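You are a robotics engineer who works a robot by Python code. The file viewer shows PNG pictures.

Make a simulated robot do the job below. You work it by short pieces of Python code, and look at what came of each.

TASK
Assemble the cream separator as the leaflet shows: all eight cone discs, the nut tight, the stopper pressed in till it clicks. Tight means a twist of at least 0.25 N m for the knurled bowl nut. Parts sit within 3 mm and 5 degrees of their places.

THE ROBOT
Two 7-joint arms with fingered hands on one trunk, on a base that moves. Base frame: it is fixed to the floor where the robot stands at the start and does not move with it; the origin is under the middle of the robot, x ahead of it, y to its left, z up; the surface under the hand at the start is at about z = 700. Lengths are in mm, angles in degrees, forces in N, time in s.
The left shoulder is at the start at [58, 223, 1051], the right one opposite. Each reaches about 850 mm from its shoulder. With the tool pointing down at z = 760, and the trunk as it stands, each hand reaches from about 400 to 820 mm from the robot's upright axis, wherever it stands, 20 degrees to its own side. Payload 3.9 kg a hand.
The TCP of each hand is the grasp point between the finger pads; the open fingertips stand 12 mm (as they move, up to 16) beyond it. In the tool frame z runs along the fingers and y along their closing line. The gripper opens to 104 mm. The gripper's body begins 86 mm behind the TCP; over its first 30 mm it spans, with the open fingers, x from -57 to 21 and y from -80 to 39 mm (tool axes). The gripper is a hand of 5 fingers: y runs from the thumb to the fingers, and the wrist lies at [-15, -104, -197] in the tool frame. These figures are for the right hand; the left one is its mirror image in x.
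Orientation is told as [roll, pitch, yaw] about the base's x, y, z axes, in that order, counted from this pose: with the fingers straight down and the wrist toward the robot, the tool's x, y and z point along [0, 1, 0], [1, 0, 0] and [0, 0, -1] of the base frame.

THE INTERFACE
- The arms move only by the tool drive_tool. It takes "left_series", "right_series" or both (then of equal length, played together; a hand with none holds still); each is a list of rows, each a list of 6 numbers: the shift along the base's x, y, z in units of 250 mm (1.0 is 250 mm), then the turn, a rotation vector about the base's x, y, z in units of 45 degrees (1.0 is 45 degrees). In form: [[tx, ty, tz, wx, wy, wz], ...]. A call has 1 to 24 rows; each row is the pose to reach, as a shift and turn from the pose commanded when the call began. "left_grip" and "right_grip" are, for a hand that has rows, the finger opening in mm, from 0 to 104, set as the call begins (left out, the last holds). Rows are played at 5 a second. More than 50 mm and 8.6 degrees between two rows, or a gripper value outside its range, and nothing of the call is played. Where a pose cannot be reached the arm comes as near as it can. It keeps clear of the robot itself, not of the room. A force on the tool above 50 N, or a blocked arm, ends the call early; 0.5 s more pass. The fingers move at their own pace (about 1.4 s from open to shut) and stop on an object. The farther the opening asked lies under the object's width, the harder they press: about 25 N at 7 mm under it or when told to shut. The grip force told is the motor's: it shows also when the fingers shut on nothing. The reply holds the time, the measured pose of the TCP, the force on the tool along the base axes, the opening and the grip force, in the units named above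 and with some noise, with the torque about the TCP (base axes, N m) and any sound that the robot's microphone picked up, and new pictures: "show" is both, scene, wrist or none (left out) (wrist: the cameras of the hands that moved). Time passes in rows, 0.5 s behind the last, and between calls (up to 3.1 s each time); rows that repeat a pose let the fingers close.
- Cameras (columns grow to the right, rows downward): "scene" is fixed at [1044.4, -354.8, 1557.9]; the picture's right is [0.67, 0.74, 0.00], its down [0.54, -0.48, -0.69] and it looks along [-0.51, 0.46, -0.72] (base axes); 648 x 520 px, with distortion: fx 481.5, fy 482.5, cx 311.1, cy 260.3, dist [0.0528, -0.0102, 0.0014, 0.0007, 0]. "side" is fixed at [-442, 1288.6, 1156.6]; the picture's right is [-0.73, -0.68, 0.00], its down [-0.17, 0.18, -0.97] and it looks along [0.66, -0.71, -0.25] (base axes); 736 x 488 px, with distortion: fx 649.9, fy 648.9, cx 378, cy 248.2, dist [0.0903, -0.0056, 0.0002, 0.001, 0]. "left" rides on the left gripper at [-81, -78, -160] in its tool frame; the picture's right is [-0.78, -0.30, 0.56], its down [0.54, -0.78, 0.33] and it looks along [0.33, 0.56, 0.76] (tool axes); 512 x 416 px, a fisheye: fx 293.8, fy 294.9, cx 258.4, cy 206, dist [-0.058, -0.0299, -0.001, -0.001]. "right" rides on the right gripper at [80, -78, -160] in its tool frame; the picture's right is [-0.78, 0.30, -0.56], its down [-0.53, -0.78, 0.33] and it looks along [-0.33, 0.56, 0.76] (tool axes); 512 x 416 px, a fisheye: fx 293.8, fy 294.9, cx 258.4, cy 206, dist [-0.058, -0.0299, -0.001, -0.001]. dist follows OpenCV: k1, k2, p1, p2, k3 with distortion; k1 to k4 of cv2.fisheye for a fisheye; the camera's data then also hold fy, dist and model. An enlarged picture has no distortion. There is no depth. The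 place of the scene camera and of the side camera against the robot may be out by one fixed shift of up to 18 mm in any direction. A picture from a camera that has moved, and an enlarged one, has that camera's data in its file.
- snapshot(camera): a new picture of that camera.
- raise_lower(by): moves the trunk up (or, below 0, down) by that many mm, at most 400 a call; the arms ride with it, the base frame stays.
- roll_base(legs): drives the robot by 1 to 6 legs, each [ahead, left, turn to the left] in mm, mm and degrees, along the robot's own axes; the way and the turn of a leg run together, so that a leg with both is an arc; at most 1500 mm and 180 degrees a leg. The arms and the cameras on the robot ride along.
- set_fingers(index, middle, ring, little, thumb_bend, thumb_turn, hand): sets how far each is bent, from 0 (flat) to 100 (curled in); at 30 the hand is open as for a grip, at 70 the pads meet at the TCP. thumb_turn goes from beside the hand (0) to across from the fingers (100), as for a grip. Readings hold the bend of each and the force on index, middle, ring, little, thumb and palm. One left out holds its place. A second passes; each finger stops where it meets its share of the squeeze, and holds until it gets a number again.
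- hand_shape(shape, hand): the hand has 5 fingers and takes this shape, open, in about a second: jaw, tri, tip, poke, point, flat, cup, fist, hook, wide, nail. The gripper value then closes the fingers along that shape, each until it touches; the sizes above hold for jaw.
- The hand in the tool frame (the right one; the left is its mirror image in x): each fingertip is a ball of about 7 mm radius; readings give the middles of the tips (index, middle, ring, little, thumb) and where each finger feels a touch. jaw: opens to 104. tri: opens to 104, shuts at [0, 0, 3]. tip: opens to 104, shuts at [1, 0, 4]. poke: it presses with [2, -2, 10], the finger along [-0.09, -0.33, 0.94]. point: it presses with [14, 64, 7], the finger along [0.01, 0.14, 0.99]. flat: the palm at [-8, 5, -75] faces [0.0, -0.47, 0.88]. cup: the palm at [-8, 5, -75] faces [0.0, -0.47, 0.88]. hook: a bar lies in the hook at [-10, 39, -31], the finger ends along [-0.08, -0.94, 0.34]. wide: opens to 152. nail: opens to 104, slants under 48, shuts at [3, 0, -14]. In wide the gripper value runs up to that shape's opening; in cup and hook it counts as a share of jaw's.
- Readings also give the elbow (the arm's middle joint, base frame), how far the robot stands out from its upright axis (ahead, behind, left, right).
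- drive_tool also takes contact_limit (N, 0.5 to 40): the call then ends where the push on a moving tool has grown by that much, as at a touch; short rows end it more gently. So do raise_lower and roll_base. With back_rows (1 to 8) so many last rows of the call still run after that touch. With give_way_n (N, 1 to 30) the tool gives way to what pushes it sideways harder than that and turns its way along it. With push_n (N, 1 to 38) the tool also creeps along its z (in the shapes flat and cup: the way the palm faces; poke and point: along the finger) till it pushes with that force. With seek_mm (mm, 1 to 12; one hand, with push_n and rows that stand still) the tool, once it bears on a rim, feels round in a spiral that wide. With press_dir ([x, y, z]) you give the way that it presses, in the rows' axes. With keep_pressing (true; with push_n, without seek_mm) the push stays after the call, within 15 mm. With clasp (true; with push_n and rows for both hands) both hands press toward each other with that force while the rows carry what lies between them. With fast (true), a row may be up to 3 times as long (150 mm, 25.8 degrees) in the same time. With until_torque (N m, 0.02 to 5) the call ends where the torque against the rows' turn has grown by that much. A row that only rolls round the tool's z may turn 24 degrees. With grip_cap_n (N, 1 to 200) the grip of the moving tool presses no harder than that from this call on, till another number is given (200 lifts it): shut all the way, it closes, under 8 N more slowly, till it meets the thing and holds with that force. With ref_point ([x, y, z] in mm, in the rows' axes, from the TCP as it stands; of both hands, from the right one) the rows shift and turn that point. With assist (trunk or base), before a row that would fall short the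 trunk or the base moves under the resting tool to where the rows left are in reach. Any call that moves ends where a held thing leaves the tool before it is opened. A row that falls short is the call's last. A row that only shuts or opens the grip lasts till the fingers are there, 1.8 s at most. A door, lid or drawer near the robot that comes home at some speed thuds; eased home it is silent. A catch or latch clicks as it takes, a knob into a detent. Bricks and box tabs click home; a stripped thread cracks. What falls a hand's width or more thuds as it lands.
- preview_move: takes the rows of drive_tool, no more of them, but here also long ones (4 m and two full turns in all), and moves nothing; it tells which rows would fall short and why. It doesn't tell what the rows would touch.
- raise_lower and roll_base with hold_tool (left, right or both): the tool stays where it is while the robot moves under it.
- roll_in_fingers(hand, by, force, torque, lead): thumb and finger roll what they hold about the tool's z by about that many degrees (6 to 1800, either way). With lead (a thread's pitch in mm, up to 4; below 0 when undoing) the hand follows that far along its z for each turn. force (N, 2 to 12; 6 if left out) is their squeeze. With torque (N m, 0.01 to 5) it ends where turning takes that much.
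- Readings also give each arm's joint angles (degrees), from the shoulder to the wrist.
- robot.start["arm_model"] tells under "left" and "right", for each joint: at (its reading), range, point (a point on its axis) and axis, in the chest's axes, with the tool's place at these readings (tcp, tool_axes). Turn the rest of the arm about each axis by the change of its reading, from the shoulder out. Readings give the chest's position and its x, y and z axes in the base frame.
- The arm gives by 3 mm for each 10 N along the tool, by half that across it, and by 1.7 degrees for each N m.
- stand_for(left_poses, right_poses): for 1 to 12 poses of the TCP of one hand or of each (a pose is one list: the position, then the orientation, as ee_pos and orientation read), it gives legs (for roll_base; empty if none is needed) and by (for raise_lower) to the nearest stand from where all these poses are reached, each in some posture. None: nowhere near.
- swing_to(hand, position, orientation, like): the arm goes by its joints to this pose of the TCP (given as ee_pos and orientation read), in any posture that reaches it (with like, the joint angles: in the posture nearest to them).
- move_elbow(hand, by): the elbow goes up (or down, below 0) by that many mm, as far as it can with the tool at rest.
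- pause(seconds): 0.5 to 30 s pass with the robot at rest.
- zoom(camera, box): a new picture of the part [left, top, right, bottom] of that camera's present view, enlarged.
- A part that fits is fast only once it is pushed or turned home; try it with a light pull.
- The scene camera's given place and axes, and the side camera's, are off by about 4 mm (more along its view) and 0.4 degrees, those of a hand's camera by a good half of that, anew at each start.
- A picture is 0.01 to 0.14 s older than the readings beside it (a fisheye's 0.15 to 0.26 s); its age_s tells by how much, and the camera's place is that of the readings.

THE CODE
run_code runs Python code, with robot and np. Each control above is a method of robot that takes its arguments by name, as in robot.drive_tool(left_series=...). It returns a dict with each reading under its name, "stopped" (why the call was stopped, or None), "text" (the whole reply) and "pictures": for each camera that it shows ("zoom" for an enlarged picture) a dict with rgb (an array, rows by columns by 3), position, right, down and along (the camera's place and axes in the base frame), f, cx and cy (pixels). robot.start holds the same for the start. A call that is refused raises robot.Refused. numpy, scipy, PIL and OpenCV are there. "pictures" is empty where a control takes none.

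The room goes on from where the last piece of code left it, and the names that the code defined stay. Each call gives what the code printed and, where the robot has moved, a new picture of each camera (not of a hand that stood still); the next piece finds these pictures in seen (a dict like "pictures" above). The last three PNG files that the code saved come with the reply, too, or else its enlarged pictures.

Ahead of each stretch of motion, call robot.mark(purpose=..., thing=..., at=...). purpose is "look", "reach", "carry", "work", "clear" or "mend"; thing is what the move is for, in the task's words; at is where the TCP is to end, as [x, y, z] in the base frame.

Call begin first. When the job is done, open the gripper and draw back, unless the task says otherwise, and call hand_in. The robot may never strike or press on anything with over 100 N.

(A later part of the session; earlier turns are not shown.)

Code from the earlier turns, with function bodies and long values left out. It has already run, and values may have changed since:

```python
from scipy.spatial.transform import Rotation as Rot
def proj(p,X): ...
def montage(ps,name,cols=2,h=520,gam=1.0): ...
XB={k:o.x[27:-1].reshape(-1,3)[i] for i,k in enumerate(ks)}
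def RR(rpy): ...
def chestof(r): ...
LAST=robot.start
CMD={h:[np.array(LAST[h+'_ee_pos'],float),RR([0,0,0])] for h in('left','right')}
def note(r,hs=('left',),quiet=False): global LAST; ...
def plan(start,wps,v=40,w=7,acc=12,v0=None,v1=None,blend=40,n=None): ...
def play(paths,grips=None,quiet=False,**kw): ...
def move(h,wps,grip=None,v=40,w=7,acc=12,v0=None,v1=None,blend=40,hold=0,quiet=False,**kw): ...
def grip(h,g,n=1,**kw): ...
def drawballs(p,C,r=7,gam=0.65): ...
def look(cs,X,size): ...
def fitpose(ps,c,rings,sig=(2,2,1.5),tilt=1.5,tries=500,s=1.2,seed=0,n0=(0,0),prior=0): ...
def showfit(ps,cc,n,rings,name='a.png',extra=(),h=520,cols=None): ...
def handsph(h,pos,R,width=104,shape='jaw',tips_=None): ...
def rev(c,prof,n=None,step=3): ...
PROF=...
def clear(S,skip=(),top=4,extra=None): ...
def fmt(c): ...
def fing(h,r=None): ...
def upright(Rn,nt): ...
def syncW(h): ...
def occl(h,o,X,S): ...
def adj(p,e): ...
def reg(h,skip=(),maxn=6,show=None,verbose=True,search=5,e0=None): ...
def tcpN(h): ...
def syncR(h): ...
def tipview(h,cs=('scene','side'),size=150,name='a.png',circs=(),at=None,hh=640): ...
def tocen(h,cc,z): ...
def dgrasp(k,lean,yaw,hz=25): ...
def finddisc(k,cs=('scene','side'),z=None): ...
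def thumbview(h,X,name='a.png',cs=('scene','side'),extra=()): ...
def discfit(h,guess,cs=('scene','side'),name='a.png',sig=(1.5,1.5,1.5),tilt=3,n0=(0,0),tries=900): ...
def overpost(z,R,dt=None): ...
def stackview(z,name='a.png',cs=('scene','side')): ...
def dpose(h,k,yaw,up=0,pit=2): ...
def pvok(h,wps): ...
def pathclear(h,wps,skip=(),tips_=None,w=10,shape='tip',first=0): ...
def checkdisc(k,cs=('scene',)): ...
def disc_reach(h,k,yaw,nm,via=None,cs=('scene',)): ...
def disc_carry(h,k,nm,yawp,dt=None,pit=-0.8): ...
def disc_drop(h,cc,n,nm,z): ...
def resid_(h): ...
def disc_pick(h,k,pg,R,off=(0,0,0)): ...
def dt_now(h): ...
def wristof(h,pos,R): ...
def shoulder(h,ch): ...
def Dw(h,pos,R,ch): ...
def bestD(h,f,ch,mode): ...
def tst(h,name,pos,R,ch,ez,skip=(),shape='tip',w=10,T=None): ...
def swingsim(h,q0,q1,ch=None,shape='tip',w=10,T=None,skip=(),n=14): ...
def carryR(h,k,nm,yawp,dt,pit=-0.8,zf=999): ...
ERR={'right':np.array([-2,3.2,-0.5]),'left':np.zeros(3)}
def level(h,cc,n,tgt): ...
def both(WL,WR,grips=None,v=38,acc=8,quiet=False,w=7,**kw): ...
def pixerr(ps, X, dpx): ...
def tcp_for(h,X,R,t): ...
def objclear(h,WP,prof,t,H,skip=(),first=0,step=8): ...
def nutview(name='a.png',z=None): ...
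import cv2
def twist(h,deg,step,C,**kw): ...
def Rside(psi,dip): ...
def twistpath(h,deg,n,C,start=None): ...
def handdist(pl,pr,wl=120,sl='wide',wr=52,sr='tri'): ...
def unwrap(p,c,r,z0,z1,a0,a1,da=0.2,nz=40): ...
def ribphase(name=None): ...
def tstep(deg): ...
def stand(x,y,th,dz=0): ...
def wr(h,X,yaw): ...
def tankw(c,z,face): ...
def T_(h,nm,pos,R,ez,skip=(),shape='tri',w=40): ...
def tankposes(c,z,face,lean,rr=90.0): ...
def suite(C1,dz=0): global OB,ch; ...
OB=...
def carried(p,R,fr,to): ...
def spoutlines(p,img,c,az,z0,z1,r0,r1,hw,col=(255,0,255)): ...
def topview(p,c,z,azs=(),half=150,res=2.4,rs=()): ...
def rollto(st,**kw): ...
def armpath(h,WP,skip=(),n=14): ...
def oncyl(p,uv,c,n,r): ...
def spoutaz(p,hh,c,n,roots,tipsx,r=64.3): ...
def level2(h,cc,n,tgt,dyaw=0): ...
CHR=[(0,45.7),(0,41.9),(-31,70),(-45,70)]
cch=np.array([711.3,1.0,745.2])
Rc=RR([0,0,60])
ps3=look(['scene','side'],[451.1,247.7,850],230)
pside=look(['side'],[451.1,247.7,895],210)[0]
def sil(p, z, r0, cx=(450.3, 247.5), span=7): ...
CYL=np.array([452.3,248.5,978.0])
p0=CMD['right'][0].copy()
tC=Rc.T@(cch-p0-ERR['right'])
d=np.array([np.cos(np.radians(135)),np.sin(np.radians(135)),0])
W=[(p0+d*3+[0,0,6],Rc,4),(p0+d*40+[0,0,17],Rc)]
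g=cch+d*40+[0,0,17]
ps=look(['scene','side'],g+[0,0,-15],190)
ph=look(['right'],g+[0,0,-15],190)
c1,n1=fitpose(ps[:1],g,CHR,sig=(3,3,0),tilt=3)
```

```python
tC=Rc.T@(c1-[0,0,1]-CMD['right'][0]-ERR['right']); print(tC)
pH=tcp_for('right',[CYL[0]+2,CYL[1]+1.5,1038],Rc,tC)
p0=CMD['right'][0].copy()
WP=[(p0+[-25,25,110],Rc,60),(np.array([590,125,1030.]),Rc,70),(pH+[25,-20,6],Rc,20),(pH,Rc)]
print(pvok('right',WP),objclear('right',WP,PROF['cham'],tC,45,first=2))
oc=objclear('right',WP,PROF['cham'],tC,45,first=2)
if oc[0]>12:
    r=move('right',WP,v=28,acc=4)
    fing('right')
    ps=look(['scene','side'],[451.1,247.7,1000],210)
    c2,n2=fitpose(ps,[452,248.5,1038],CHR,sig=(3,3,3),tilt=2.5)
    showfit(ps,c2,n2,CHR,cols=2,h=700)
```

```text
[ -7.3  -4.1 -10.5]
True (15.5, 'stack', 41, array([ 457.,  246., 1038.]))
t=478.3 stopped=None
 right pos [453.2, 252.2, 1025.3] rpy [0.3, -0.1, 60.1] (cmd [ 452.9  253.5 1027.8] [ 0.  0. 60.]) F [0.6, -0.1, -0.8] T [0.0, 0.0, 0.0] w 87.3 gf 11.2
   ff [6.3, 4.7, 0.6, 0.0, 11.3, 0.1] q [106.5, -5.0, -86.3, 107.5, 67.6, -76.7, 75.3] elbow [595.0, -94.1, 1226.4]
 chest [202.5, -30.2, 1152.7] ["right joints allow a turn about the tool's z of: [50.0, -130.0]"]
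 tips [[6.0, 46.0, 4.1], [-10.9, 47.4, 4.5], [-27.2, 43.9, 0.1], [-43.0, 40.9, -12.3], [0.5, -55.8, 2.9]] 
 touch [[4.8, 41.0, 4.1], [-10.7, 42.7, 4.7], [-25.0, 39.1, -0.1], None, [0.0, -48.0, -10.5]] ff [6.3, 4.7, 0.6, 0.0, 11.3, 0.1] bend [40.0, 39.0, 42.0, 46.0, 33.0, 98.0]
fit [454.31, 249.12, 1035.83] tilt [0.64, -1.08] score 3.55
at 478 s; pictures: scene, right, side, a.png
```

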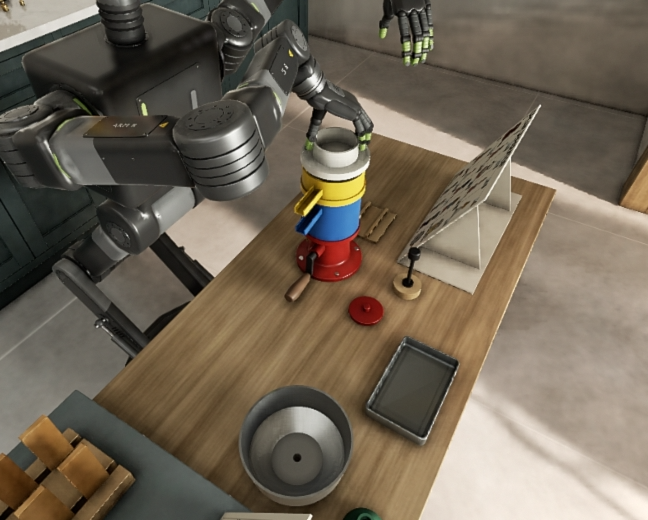

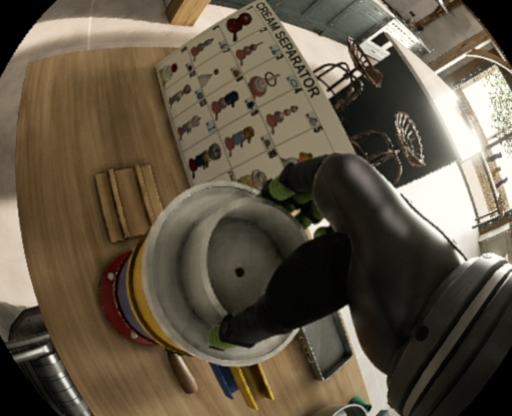

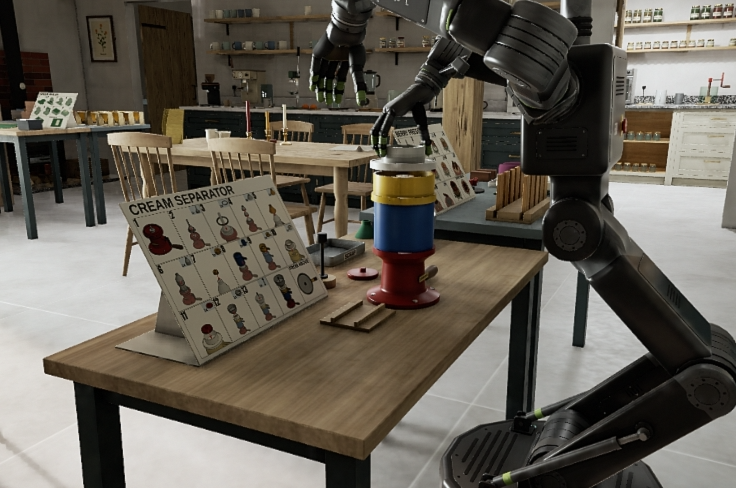

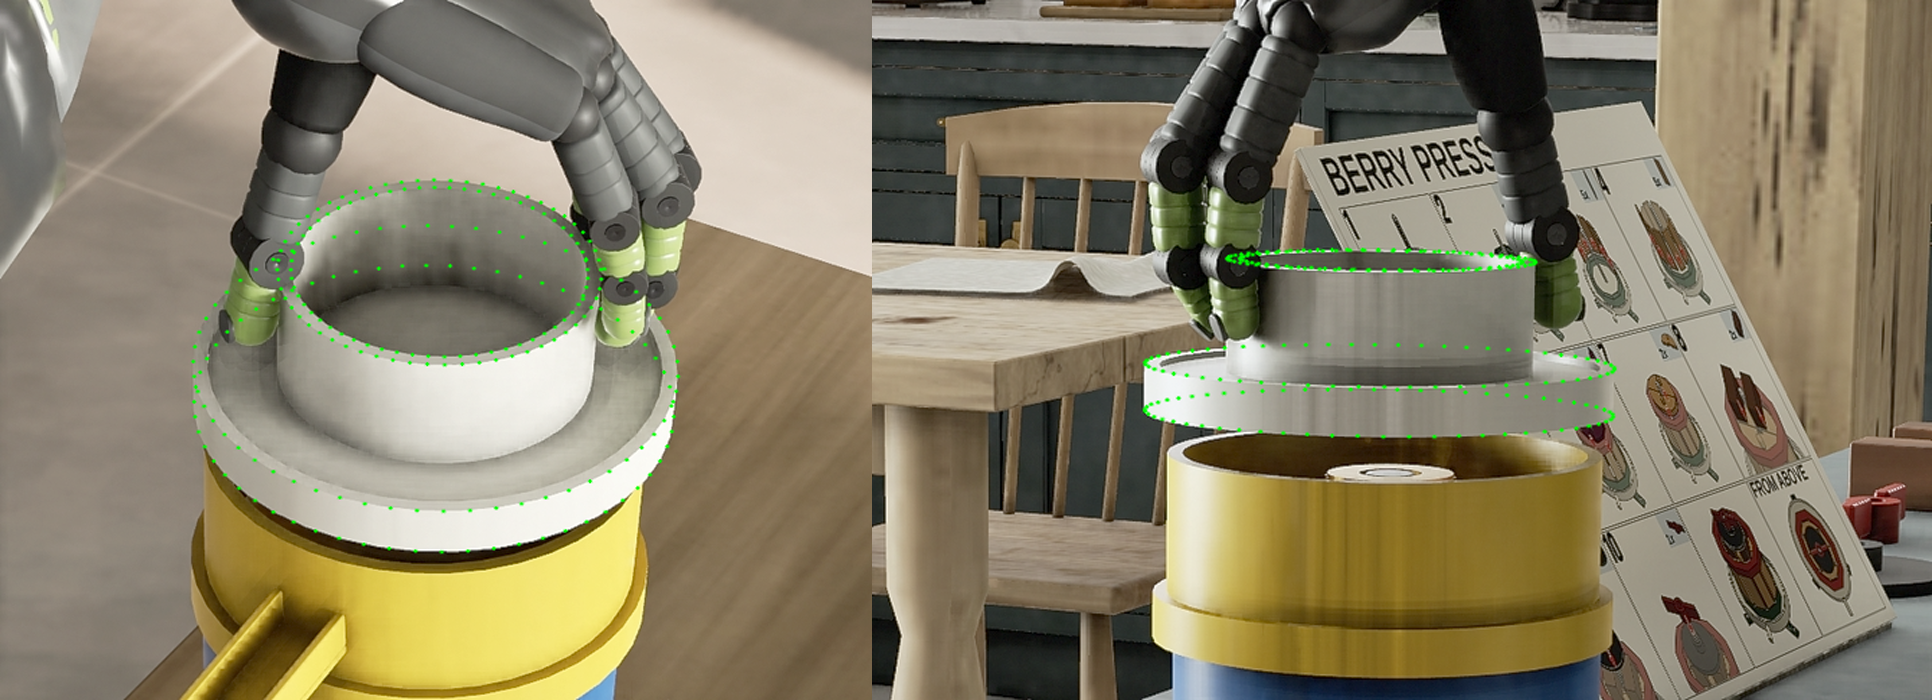

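```python
pB,RB=level2('right',c2,n2,[452.2,248.3,1018.5])
robot.mark(purpose='carry',thing='float chamber',at=(pB-[0,0,4]).tolist())
p0,R_=CMD['right']
rows=plan(CMD['right'],[(pB+[0,0,10],RB,2),(pB,RB)],v=3,acc=2,v0=2,v1=1.5)
r=play({'right':rows},contact_limit=3)
ps=look(['scene','side'],[451.1,247.7,975],190)
c3,n3=fitpose(ps,[452,248.5,1019],CHR,sig=(1.5,1.5,2),tilt=1)
cy,ny=fitpose(ps,CYL,[(-55.5,69),(-41.5,69)],sig=(1,1,0),tilt=0)
for nm,z,r0 in(('blue hi',908,64.3),('yskirt',929,69),('yellow',955,65),('flange',c3[2]-38,70),('cup',c3[2]-22,45.7)):
    print(nm,sil(ps[1],z,r0))
showfit(ps,c3,n3,CHR,cols=2,h=700)
```

```text
t=480.1 stopped=None
 right pos [450.1, 251.3, 1009.5] rpy [-0.7, 0.7, 59.9] (cmd [ 450.8  252.5 1010.3] [-1.1  0.6 60. ]) F [-0.3, -0.2, -0.9] T [-0.02, -0.02, 0.01] w 87.3 gf 10.7
   ff [6.2, 4.9, 0.9, 0.0, 11.1, 0.0] q [105.5, -6.1, -88.1, 107.7, 66.3, -76.9, 76.1] elbow [594.7, -86.2, 1224.1]
 chest [202.5, -30.2, 1152.7] ["right joints allow a turn about the tool's z of: [50.0, -130.0]"]
fit [451.01, 248.39, 1018.93] tilt [-0.24, 0.21] score 3.34
fit [452.66, 248.12, 978.0] tilt [0.0, 0.0] score 2.96
blue hi (-0.95, 64.65, array([-0.8, -0.7]))
yskirt (-2.25, 69.5, array([-0.8, -0.7]))
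yellow (-2.05, 65.45, array([-0.8, -0.7]))
flange (-1.32, 69.97, array([-0.8, -0.7]))
cup (-2.4, 46.8, array([-0.8, -0.7]))
at 480 s; pictures: scene, right, side, a.png
```

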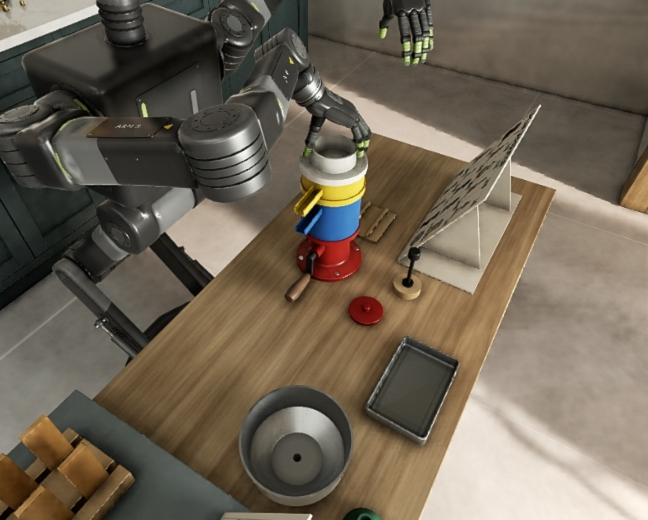

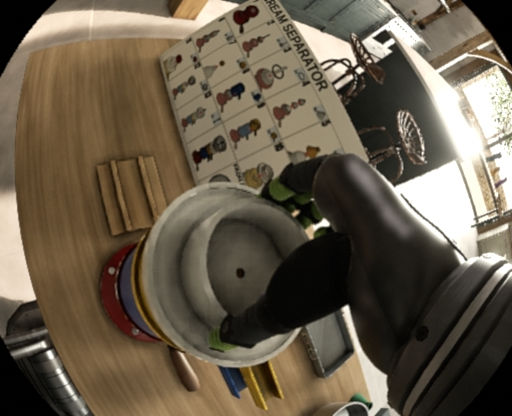

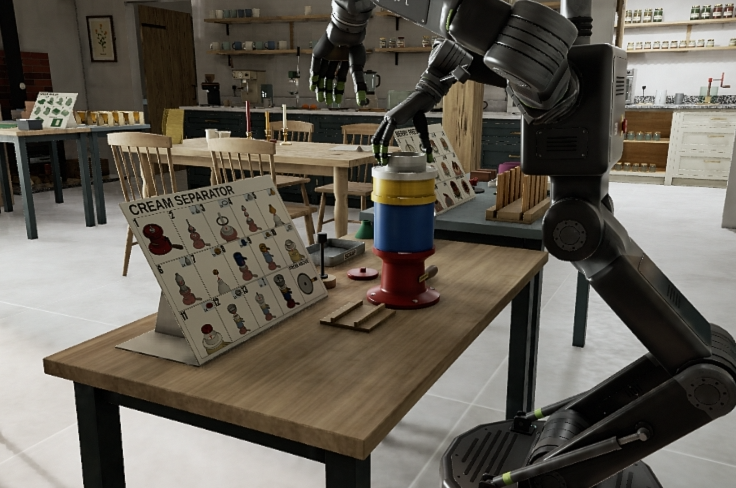

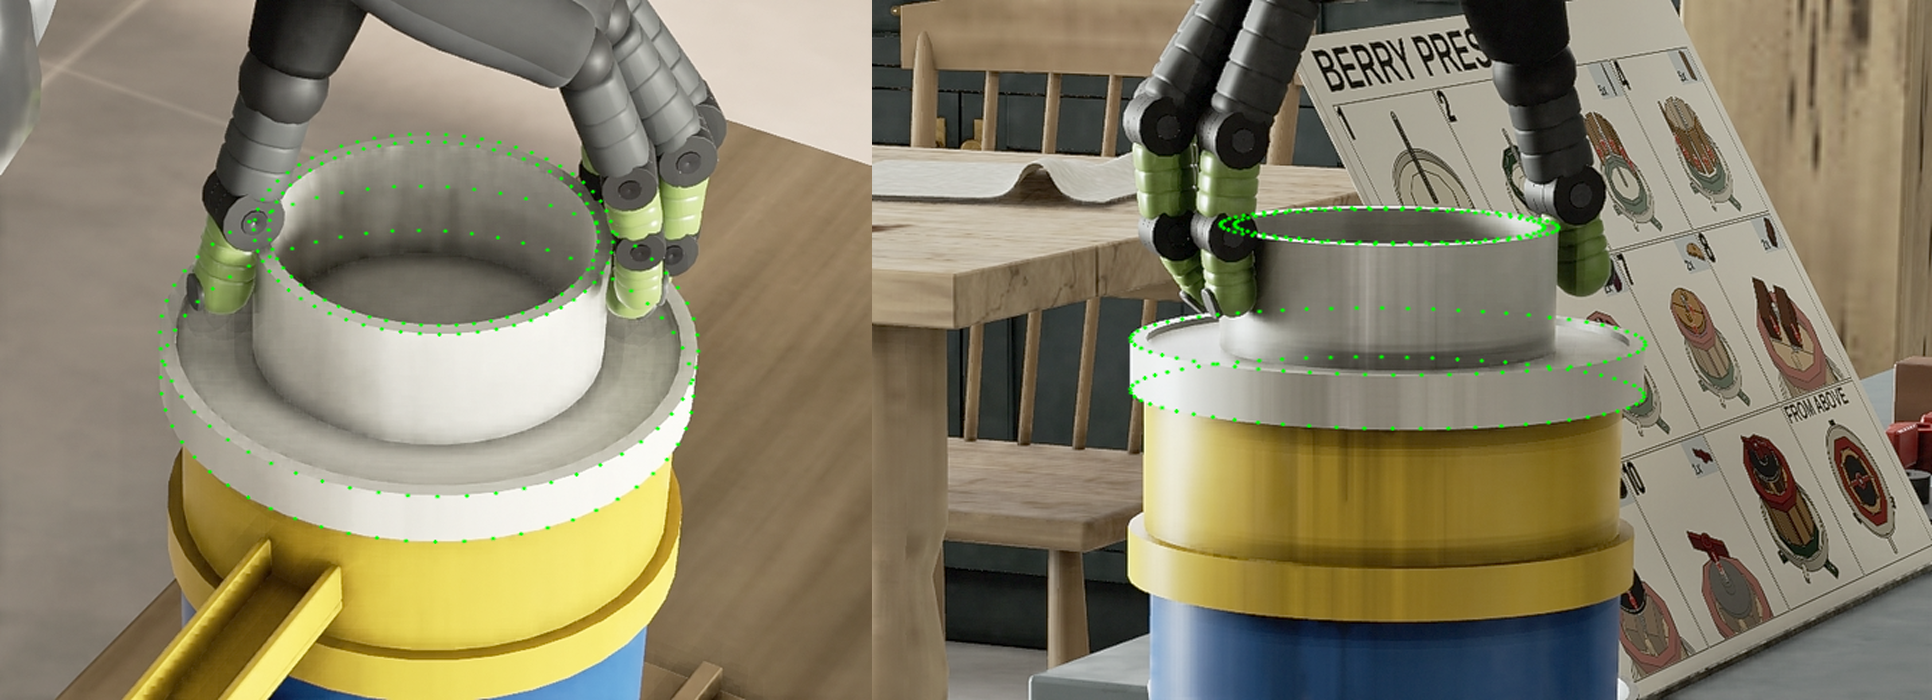

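```python
p0,R_=CMD['right']; p0=p0.copy(); R_=R_.copy()
d=np.array([-2.1,-1.3,0])
rows=[(p0+d*0.5+[0,0,-0.3],R_),(p0+d+[0,0,-0.8],R_),(p0+d+[0,0,-1.5],R_)]+[(p0+d+[0,0,-z],R_) for z in np.arange(2.7,9,1.2)]
r=play({'right':rows},contact_limit=3.5)
fing('right')
ps=look(['scene','side'],[451.1,247.7,975],190)
c4,n4=fitpose(ps,[450,247.5,1015],CHR,sig=(1.5,1.5,2),tilt=1)
cy,ny=fitpose(ps,[451,247.7,978],[(-55.5,69),(-41.5,69)],sig=(1,1,0),tilt=0)
for nm,z,r0 in(('blue hi',908,64.3),('yskirt',929,69),('yellow',955,65),('flange',c4[2]-38,70)):
    print(nm,sil(ps[1],z,r0))
showfit(ps,c4,n4,CHR,cols=2,h=700)
```

```text
t=482.2 stopped=stopped in row 8 (right hand): the force on the tool changed by as much as was asked; the commanded pose now lies on the row's line, as far along as the tool got
 right pos [449.1, 250.9, 1005.3] rpy [-0.9, 0.5, 59.8] (cmd [ 449.1  250.9 1005.3] [-0.9  0.5 59.8]) F [0.5, -0.3, 0.8] T [0.1, -0.03, -0.04] w 92.9 gf 10.9
   ff [6.0, 4.4, 0.8, 0.0, 10.9, 0.0] q [105.1, -6.2, -88.5, 108.1, 65.5, -77.0, 76.8] elbow [594.9, -85.2, 1218.9]
 chest [202.3, -30.4, 1152.7] ["right joints allow a turn about the tool's z of: [50.0, -130.0]", "stopped in row 8 (right hand): the force on the tool changed by as much as was asked; the commanded pose now lies on the row's line, as far along as the tool got"]
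 tips [[6.2, 46.3, 3.8], [-11.0, 46.9, 3.4], [-27.7, 44.4, 0.8], [-43.0, 40.9, -12.3], [0.6, -55.9, 2.8]] 
 touch [[5.1, 42.0, 3.8], [-9.3, 43.7, 4.8], [-26.0, 37.8, 1.0], None, [0.0, -47.7, -9.9]] ff [6.0, 4.4, 0.8, 0.0, 10.9, 0.0] bend [40.0, 39.0, 42.0, 46.0, 34.0, 98.0]
fit [450.12, 246.88, 1015.47] tilt [-0.12, 0.11] score 3.39
fit [450.9, 247.16, 978.0] tilt [0.0, 0.0] score 3.00
blue hi (-0.67, 64.97, array([-0.8, -0.7]))
yskirt (-0.3, 69.5, array([-0.8, -0.7]))
yellow (-0.25, 65.25, array([-0.8, -0.7]))
flange (0.37, 70.12, array([-0.8, -0.7]))
at 482 s; pictures: scene, right, side, a.png
```

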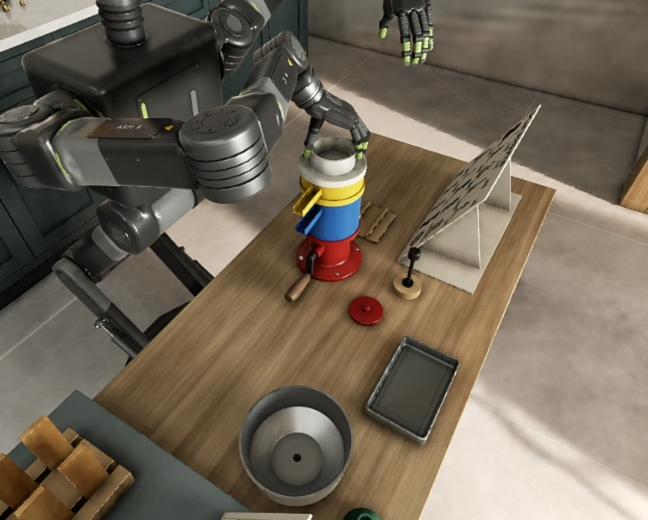

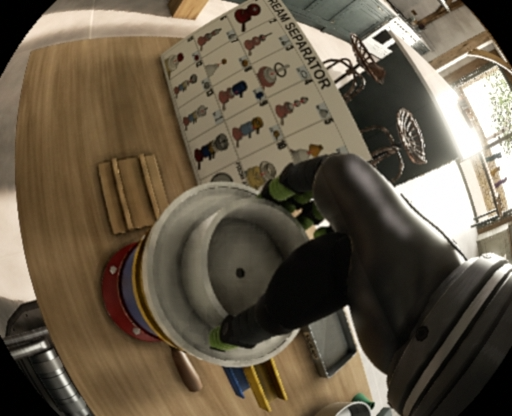

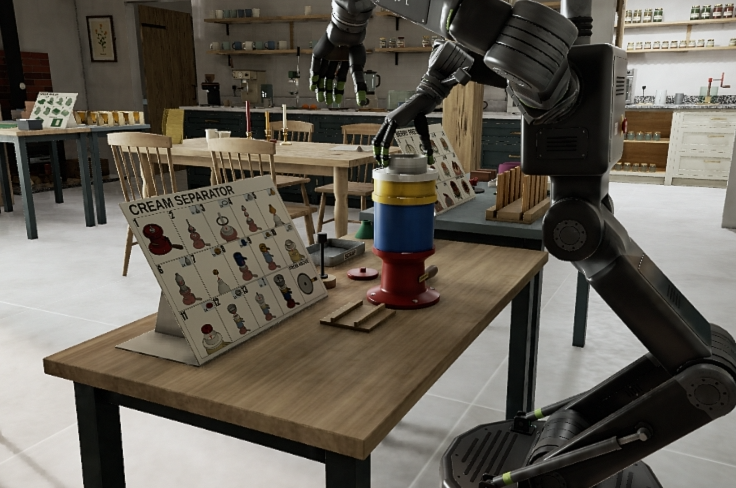

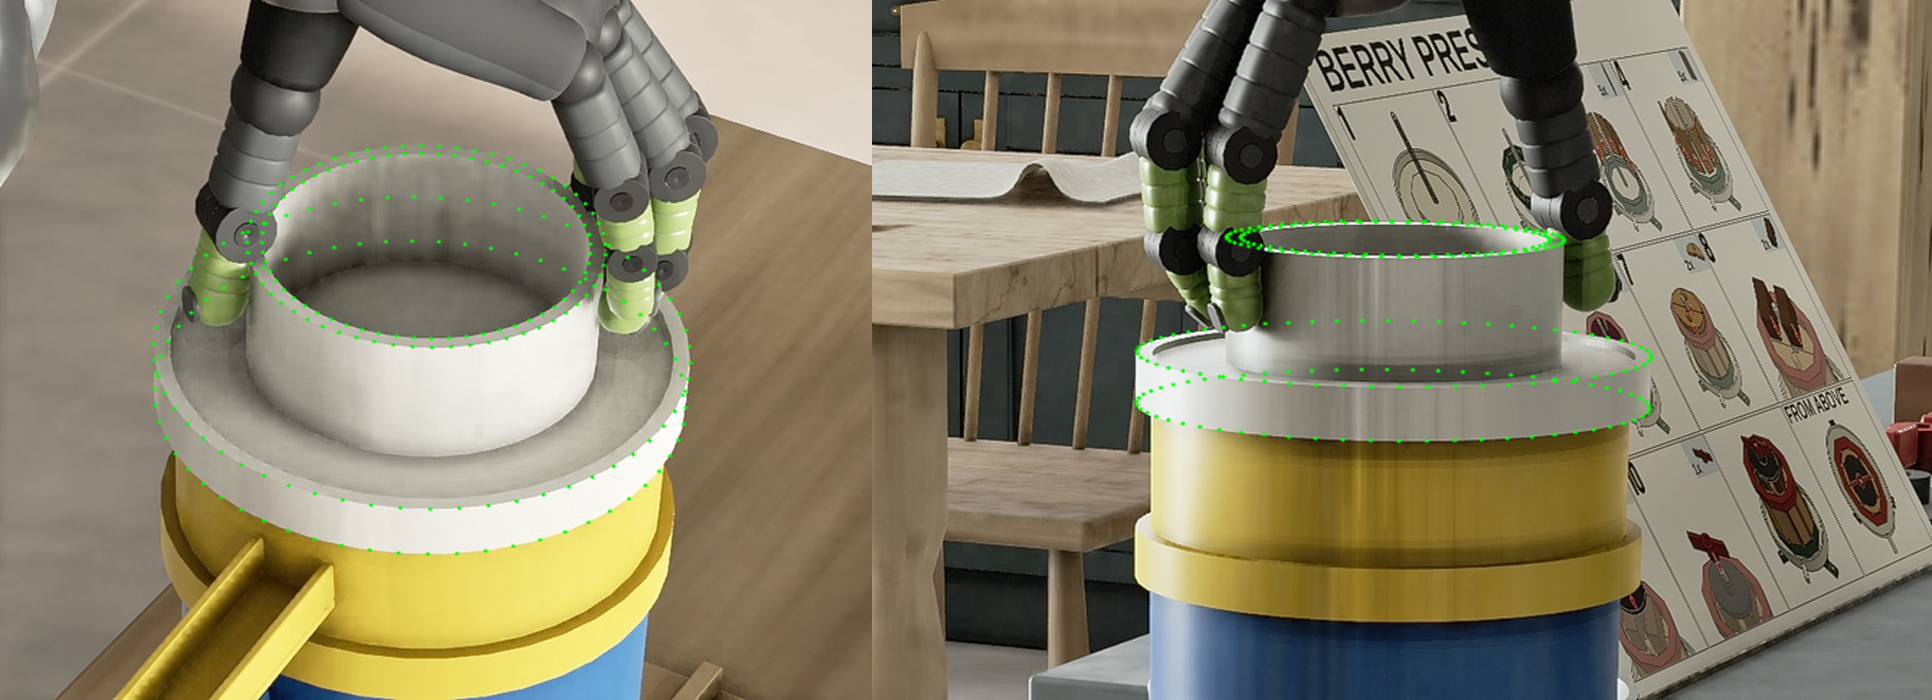

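```python
OB['stack']=np.vstack([OB['stack'],rev([450.2,247.2,1015.5-45],PROF['cham'])])
ps=look(['scene','side'],XB['float']+[0,0,-10],90)
FL=[(-10.8,38.5),(-22.8,38.5),(-1,8),(-10.8,8)]
cf,nf=fitpose(ps,XB['float'],FL,sig=(1.5,1.5,0),tilt=0)
showfit(ps,cf,nf,FL,cols=2,h=600)
for yaw in (70,80,90,100,110):
    R_=RR([0,0,yaw]); p=cf+[0,0,0.8]
    print(yaw,fmt(clear(handsph('right',p,R_,36,'tip'),('float',),3)))
    tst('right','fl',p,R_,chestof(LAST),1080,skip=('float',),shape='tip',w=36)
```

```text
fit [630.08, 191.51, 723.1] tilt [0.0, 0.0] score 2.14
70 spouts:1 table:13 stack:40
  fl     right err 0.0 [82, 9, -119, 83, 48, -29, 53] elbow [ 621. -170. 1080.] | arm spouts:71 stack:113 | hand spouts:1 table:13
80 spouts:7 table:13 stand:46
  fl     right err 0.0 [82, 9, -118, 80, 63, -24, 29] elbow [ 621. -172. 1080.] | arm spouts:89 stack:128 | hand spouts:7 table:13
90 table:13 spouts:25 stand:48
  fl     right err 0.0 [82, 9, -118, 76, 87, -22, -2] elbow [ 621. -171. 1078.] | arm spouts:107 stack:141 | hand table:13 spouts:25
100 table:13 spouts:45 stand:50
  fl     right err 0.0 [81, 8, -116, 72, 108, -26, -32] elbow [ 619. -167. 1073.] | arm spouts:123 stack:152 | hand table:13 spouts:45
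110 table:13 stand:54 spouts:66
  fl     right err 0.0 [79, 7, -112, 66, 119, -34, -53] elbow [ 615. -161. 1063.] | arm spouts:137 tank:152 | hand table:13 stand:54
at 482 s; pictures: a.png
```

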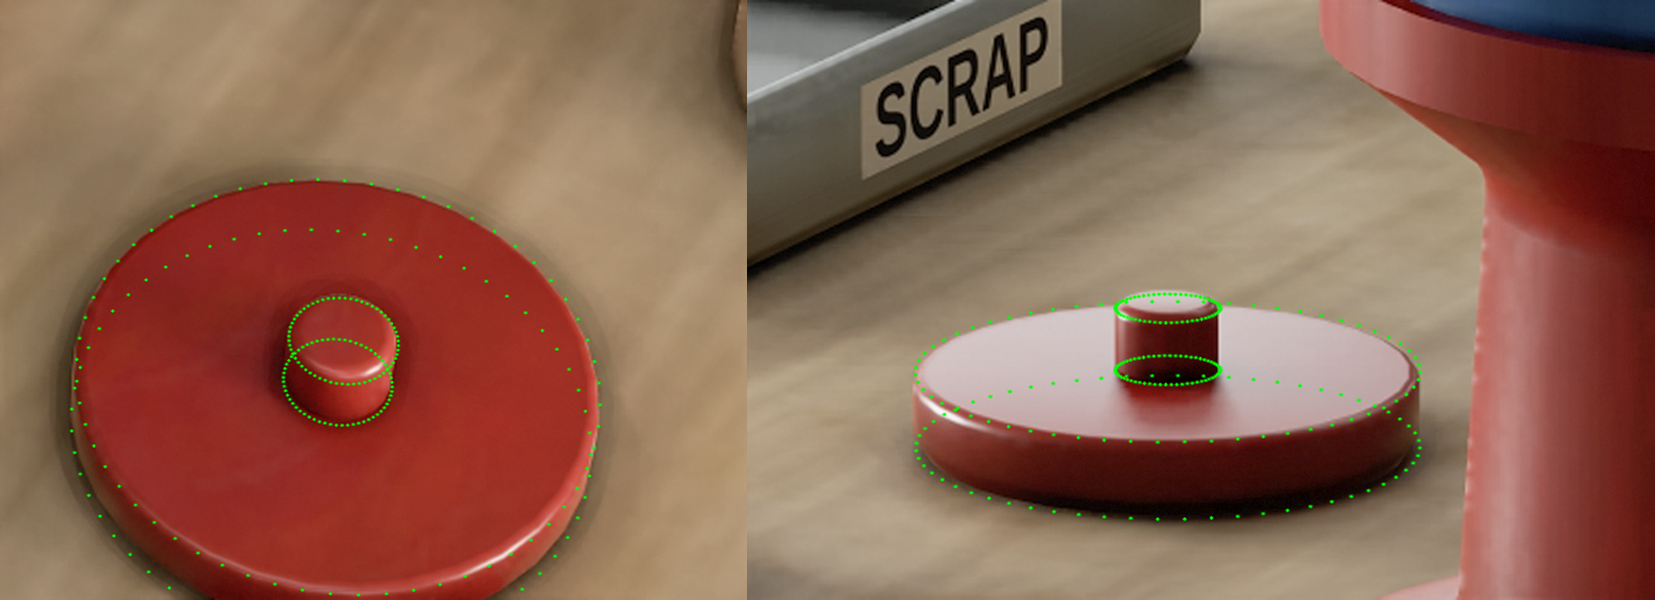

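```python
cf=np.array([630.0,191.6,723.1]); Rf=RR([0,0,98])
pF=tcp_for('right',cf+[0,0,-3.0],Rf,[1,0,4.0]); print(pF)
p0,R_=CMD['right']; p0=p0.copy(); R_=R_.copy()
pU=p0+[0,0,44]
robot.mark(purpose='clear',thing='float chamber',at=pU.tolist())
pa=[(p0,R_)]*2+plan(CMD['right'],[(pU,R_,8),(pU+[12,-4,6],RR([0,0,62]))],v=20,acc=8)
r=play({'right':pa},{'right':120},quiet=True)
robot.mark(purpose='reach',thing='red float',at=pF.tolist())
r=note(robot.hand_shape(shape='tip',hand='right'),('right',))
fing('right')
WP=[(np.array([620,200,1045.]),RR([0,0,88]),70),(pF+[6,-2,150],Rf,50),(pF+[0,0,18],Rf)]
pc=pathclear('right',WP,skip=('float',),w=70,shape='tip'); print(pc,pvok('right',WP))
for a in armpath('right',WP,n=8): print(a)
ps=look(['scene','side'],[451.1,247.7,975],190)
c5,n5=fitpose(ps,[450,247.5,1015],CHR,sig=(1.5,1.5,2),tilt=1)
cy,ny=fitpose(ps,[451,247.7,978],[(-55.5,69),(-41.5,69)],sig=(1,1,0),tilt=0)
```

```text
[633.8 188.  724.4]
t=485.9 stopped=None
 right pos [460.4, 245.5, 1055.1] rpy [-0.2, -0.1, 62.2] (cmd [ 461.1  246.9 1055.3] [ 0.  0. 62.]) F [0.5, 0.3, 0.9] T [0.0, 0.01, 0.01] w 97.5 gf 0.0
   ff [0.1, 0.1, 0.0, 0.0, 0.0, 0.0] q [114.9, -2.2, -87.6, 107.0, 75.9, -70.8, 71.7] elbow [591.0, -114.8, 1270.2]
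 chest [203.3, -28.9, 1151.3] []
 tips [[-0.2, 58.5, 1.7], [-8.7, -3.1, -44.8], [-25.4, -6.6, -51.8], [-37.2, -9.6, -57.2], [-0.3, -59.8, 1.8]] 
 touch None ff [0.1, 0.1, 0.0, 0.0, 0.0, 0.0] bend [31.0, 92.0, 93.0, 93.0, 29.0, 97.0]
(28.9, 'stack', 0) True
([599, -129, 1260], 'stack', 201, -67)
([620, -172, 1232], 'stack', 213, -62)
([632, -202, 1191], 'stack', 231, -59)
([636, -213, 1148], 'spouts', 210, -55)
([633, -215, 1107], 'spouts', 170, -51)
([626, -211, 1069], 'spouts', 138, -46)
([615, -203, 1038], 'spouts', 124, -41)
([610, -199, 1025], 'spouts', 123, -39)
fit [449.75, 246.32, 1015.31] tilt [-0.2, 0.09] score 4.11
fit [450.74, 246.96, 978.0] tilt [0.0, 0.0] score 3.02
at 487 s; pictures: scene, right, side, 1017_zoom.png, 1018_zoom.png
```

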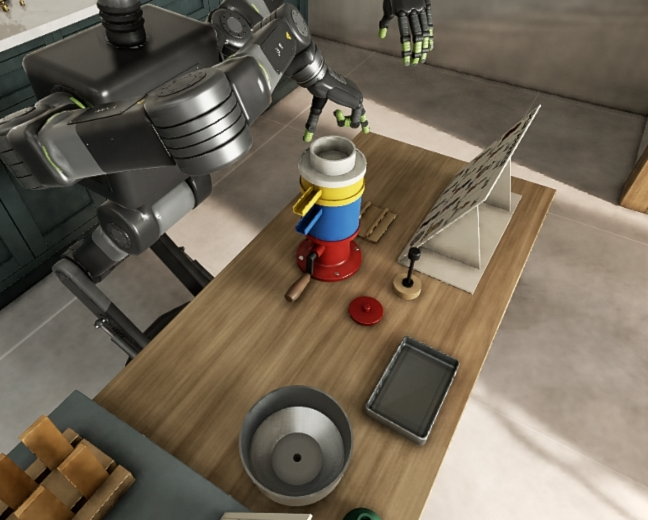

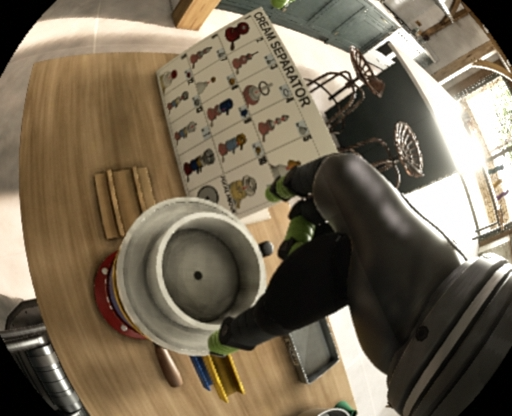

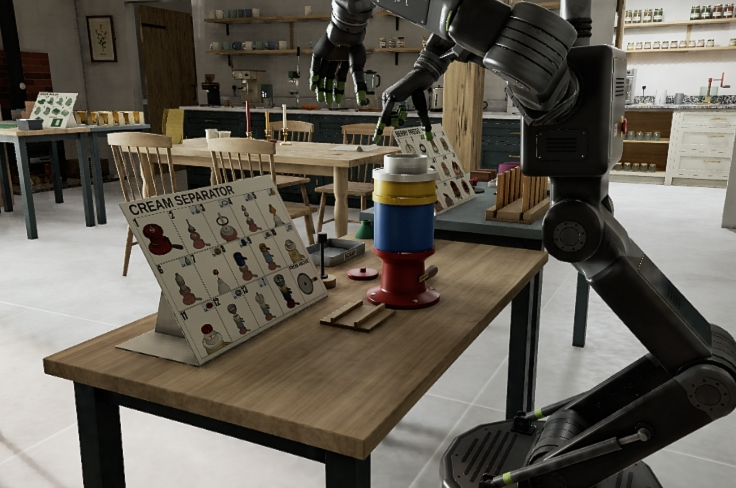

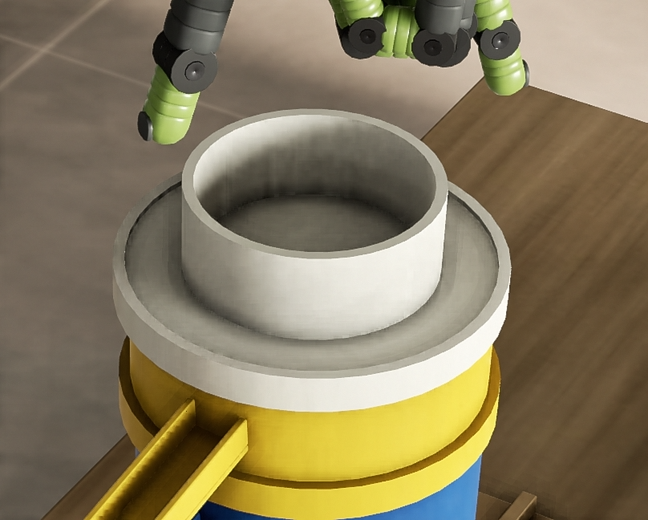

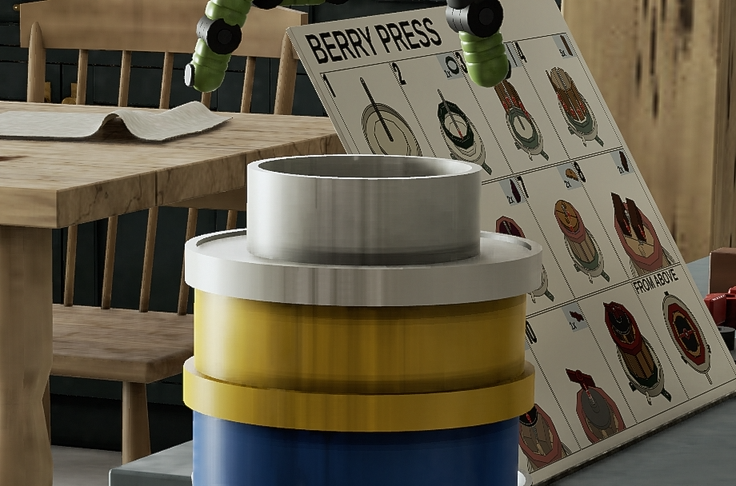

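```python
CCH=c5.copy()
r=move('right',WP,grip=32,v=36,acc=7,hold=1)
fing('right')
T=np.array(LAST['right_fingertips'])@CMD['right'][1].T+CMD['right'][0]+ERR['right']; print(T[[0,4]])
ps=look(['scene','side','right'],cf+[0,0,8],75)
montage([drawballs(p,T[[0,4]]) for p in ps[:2]]+[ps[2]['rgb']],'a.png',cols=3,h=520)
```

```text
t=493.2 stopped=None
 right pos [633.7, 188.7, 743.2] rpy [0.1, 0.1, 98.1] (cmd [633.8 188.  742.4] [ 0.  0. 98.]) F [-0.6, -0.7, -0.3] T [0.0, -0.06, -0.04] w 32.6 gf 0.1
   ff [0.1, 0.0, 0.0, 0.0, 0.0, 0.0] q [71.1, 13.7, -96.1, 75.9, 85.5, -39.1, -22.9] elbow [611.3, -203.5, 1027.3]
 chest [204.5, -30.3, 1153.6] ["right joints allow a turn about the tool's z of: [140.0, -60.0]"]
 tips [[-0.1, 22.7, 4.1], [-9.0, -4.1, -46.5], [-24.9, -6.9, -55.4], [-35.9, -7.9, -62.0], [0.5, -24.0, 2.3]] 
 touch None ff [0.1, 0.0, 0.0, 0.0, 0.0, 0.0] bend [57.0, 93.0, 95.0, 96.0, 58.0, 100.0]
[[627.9 214.2 738. ]
 [633.8 167.9 739.8]]
at 493 s; pictures: scene, right, side, a.png
```

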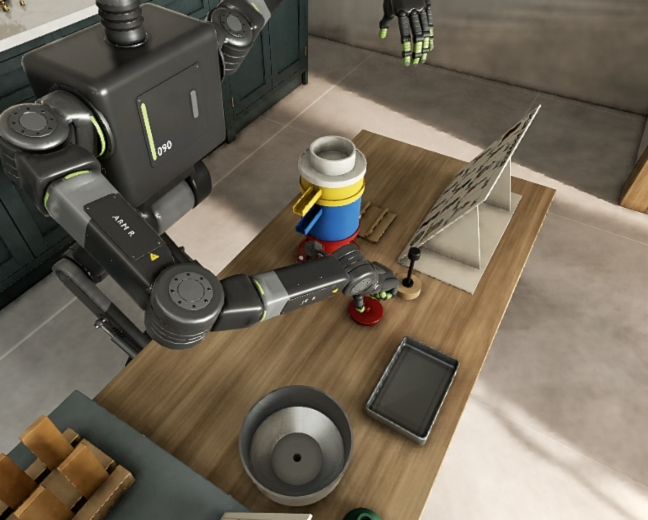

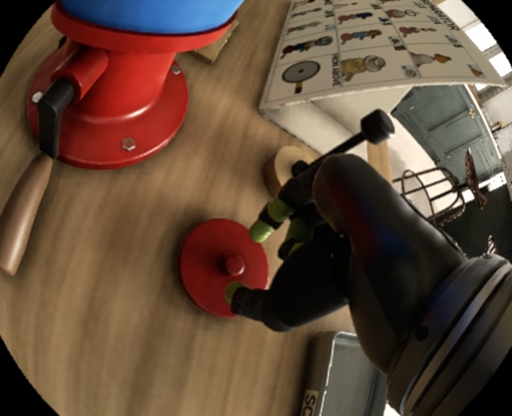

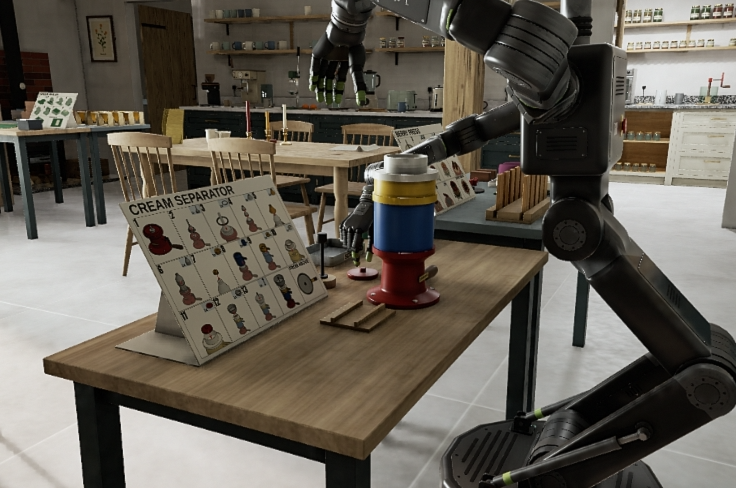

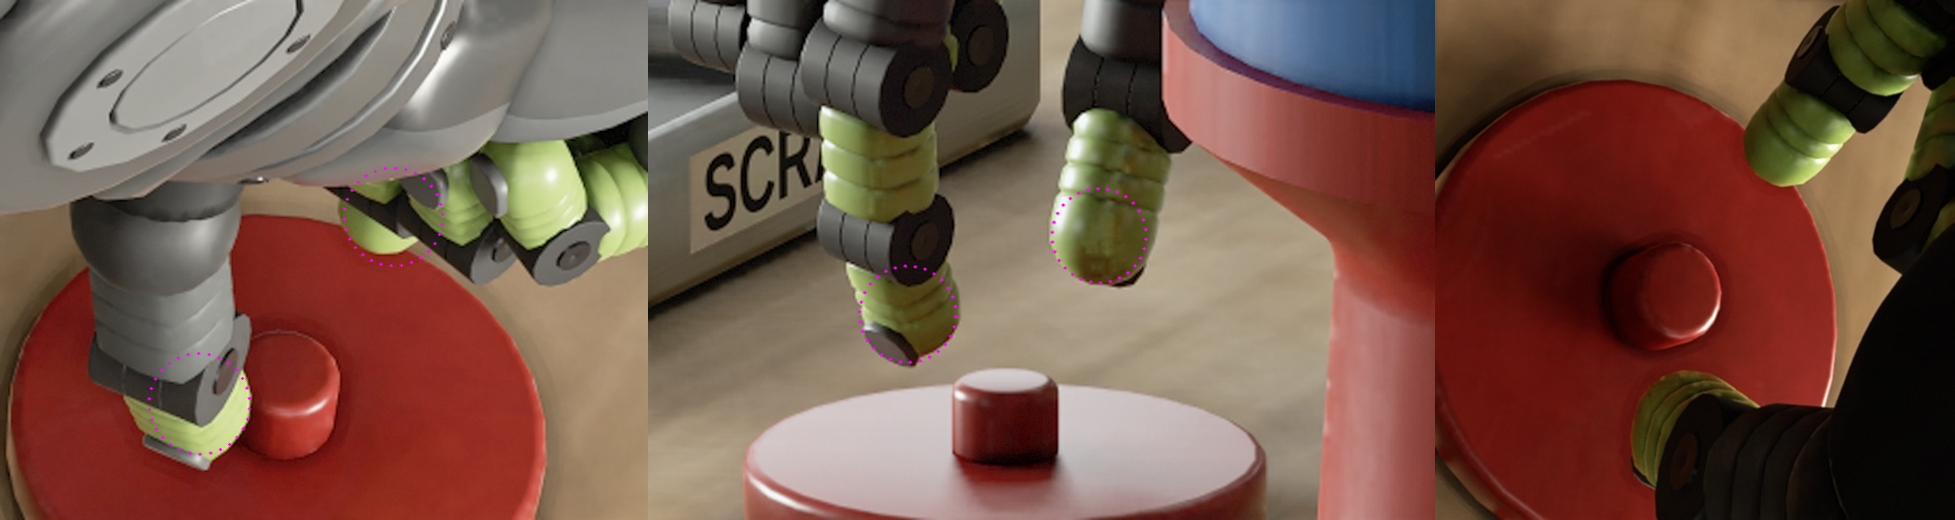

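```python
Rf2=Rf@Rot.from_euler('x',-2.5,degrees=True).as_matrix()
print((Rf2@np.array([0,15,4.1]))[2],(Rf2@np.array([0,-15,2.7]))[2])
pF2=tcp_for('right',[630.0,191.6,719.9],Rf2,[0.5,-0.5,3.4]); print(pF2)
r=move('right',[(pF2+[0,0,8],Rf2,4),(pF2,Rf2)],v=6,acc=3,grip=26)
fing('right')
r=grip('right',4,n=2,grip_cap_n=6)
fing('right')
T=np.array(LAST['right_fingertips'])@CMD['right'][1].T+CMD['right'][0]+ERR['right']; print(T[[0,4]])
ps=look(['scene','side','right'],cf+[0,0,0],75)
montage([drawballs(p,T[[0,4]]) for p in ps[:2]]+[(255*(ps[2]['rgb']/255.)**0.6).astype(np.uint8)],'a.png',cols=3,h=520)
```

```text
-3.4418068980055767 -3.3517210087510563
[633.2 188.3 723.6]
t=494.4 stopped=None
 right pos [632.6, 187.1, 723.7] rpy [0.0, -2.2, 98.1] (cmd [633.2 188.3 723.6] [ 0.  -2.5 98. ]) F [0.4, 0.5, 3.5] T [-0.03, -0.02, -0.01] w 27.0 gf 0.0
   ff [0.1, 0.1, 0.1, 0.0, 3.1, 0.0] q [68.0, 14.2, -95.2, 74.2, 86.2, -36.2, -27.0] elbow [604.2, -205.7, 1012.1]
 chest [204.1, -30.7, 1153.6] ["right joints allow a turn about the tool's z of: [0.0, -60.0]"]
 tips [[0.1, 19.3, 3.9], [-8.7, -2.2, -46.6], [-24.9, -6.9, -55.4], [-36.8, -7.7, -62.7], [0.1, -19.3, 3.2]] 
 touch [None, None, None, None, [3.5, -23.5, 12.0]] ff [0.1, 0.1, 0.1, 0.0, 3.1, 0.0] bend [60.0, 93.0, 95.0, 96.0, 60.0, 100.0]
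t=495.8 stopped=None
 right pos [632.2, 187.3, 723.2] rpy [0.0, -2.1, 98.1] (cmd [633.2 188.3 723.6] [ 0.  -2.5 98. ]) F [-0.2, -0.7, 3.0] T [-0.02, 0.01, 0.01] w 15.5 gf 5.2
   ff [4.0, 0.0, 0.0, 0.1, 5.2, 0.1] q [68.0, 14.1, -95.3, 74.2, 86.1, -36.2, -26.9] elbow [605.9, -204.8, 1013.9]
 chest [204.3, -30.5, 1153.5] ["right joints allow a turn about the tool's z of: [0.0, -60.0]"]
 tips [[0.1, 14.9, 4.5], [-9.9, -4.0, -49.7], [-25.3, -6.7, -57.7], [-35.8, -7.9, -63.0], [0.8, -11.3, 2.7]] 
 touch [[1.1, 10.1, 3.4], None, None, None, [1.9, -9.4, 6.8]] ff [4.0, 0.0, 0.0, 0.1, 5.2, 0.1] bend [63.0, 94.0, 96.0, 97.0, 65.0, 100.0]
[[628.2 206.9 719.5]
 [631.2 180.8 720.1]]
at 496 s; pictures: scene, right, side, a.png
```

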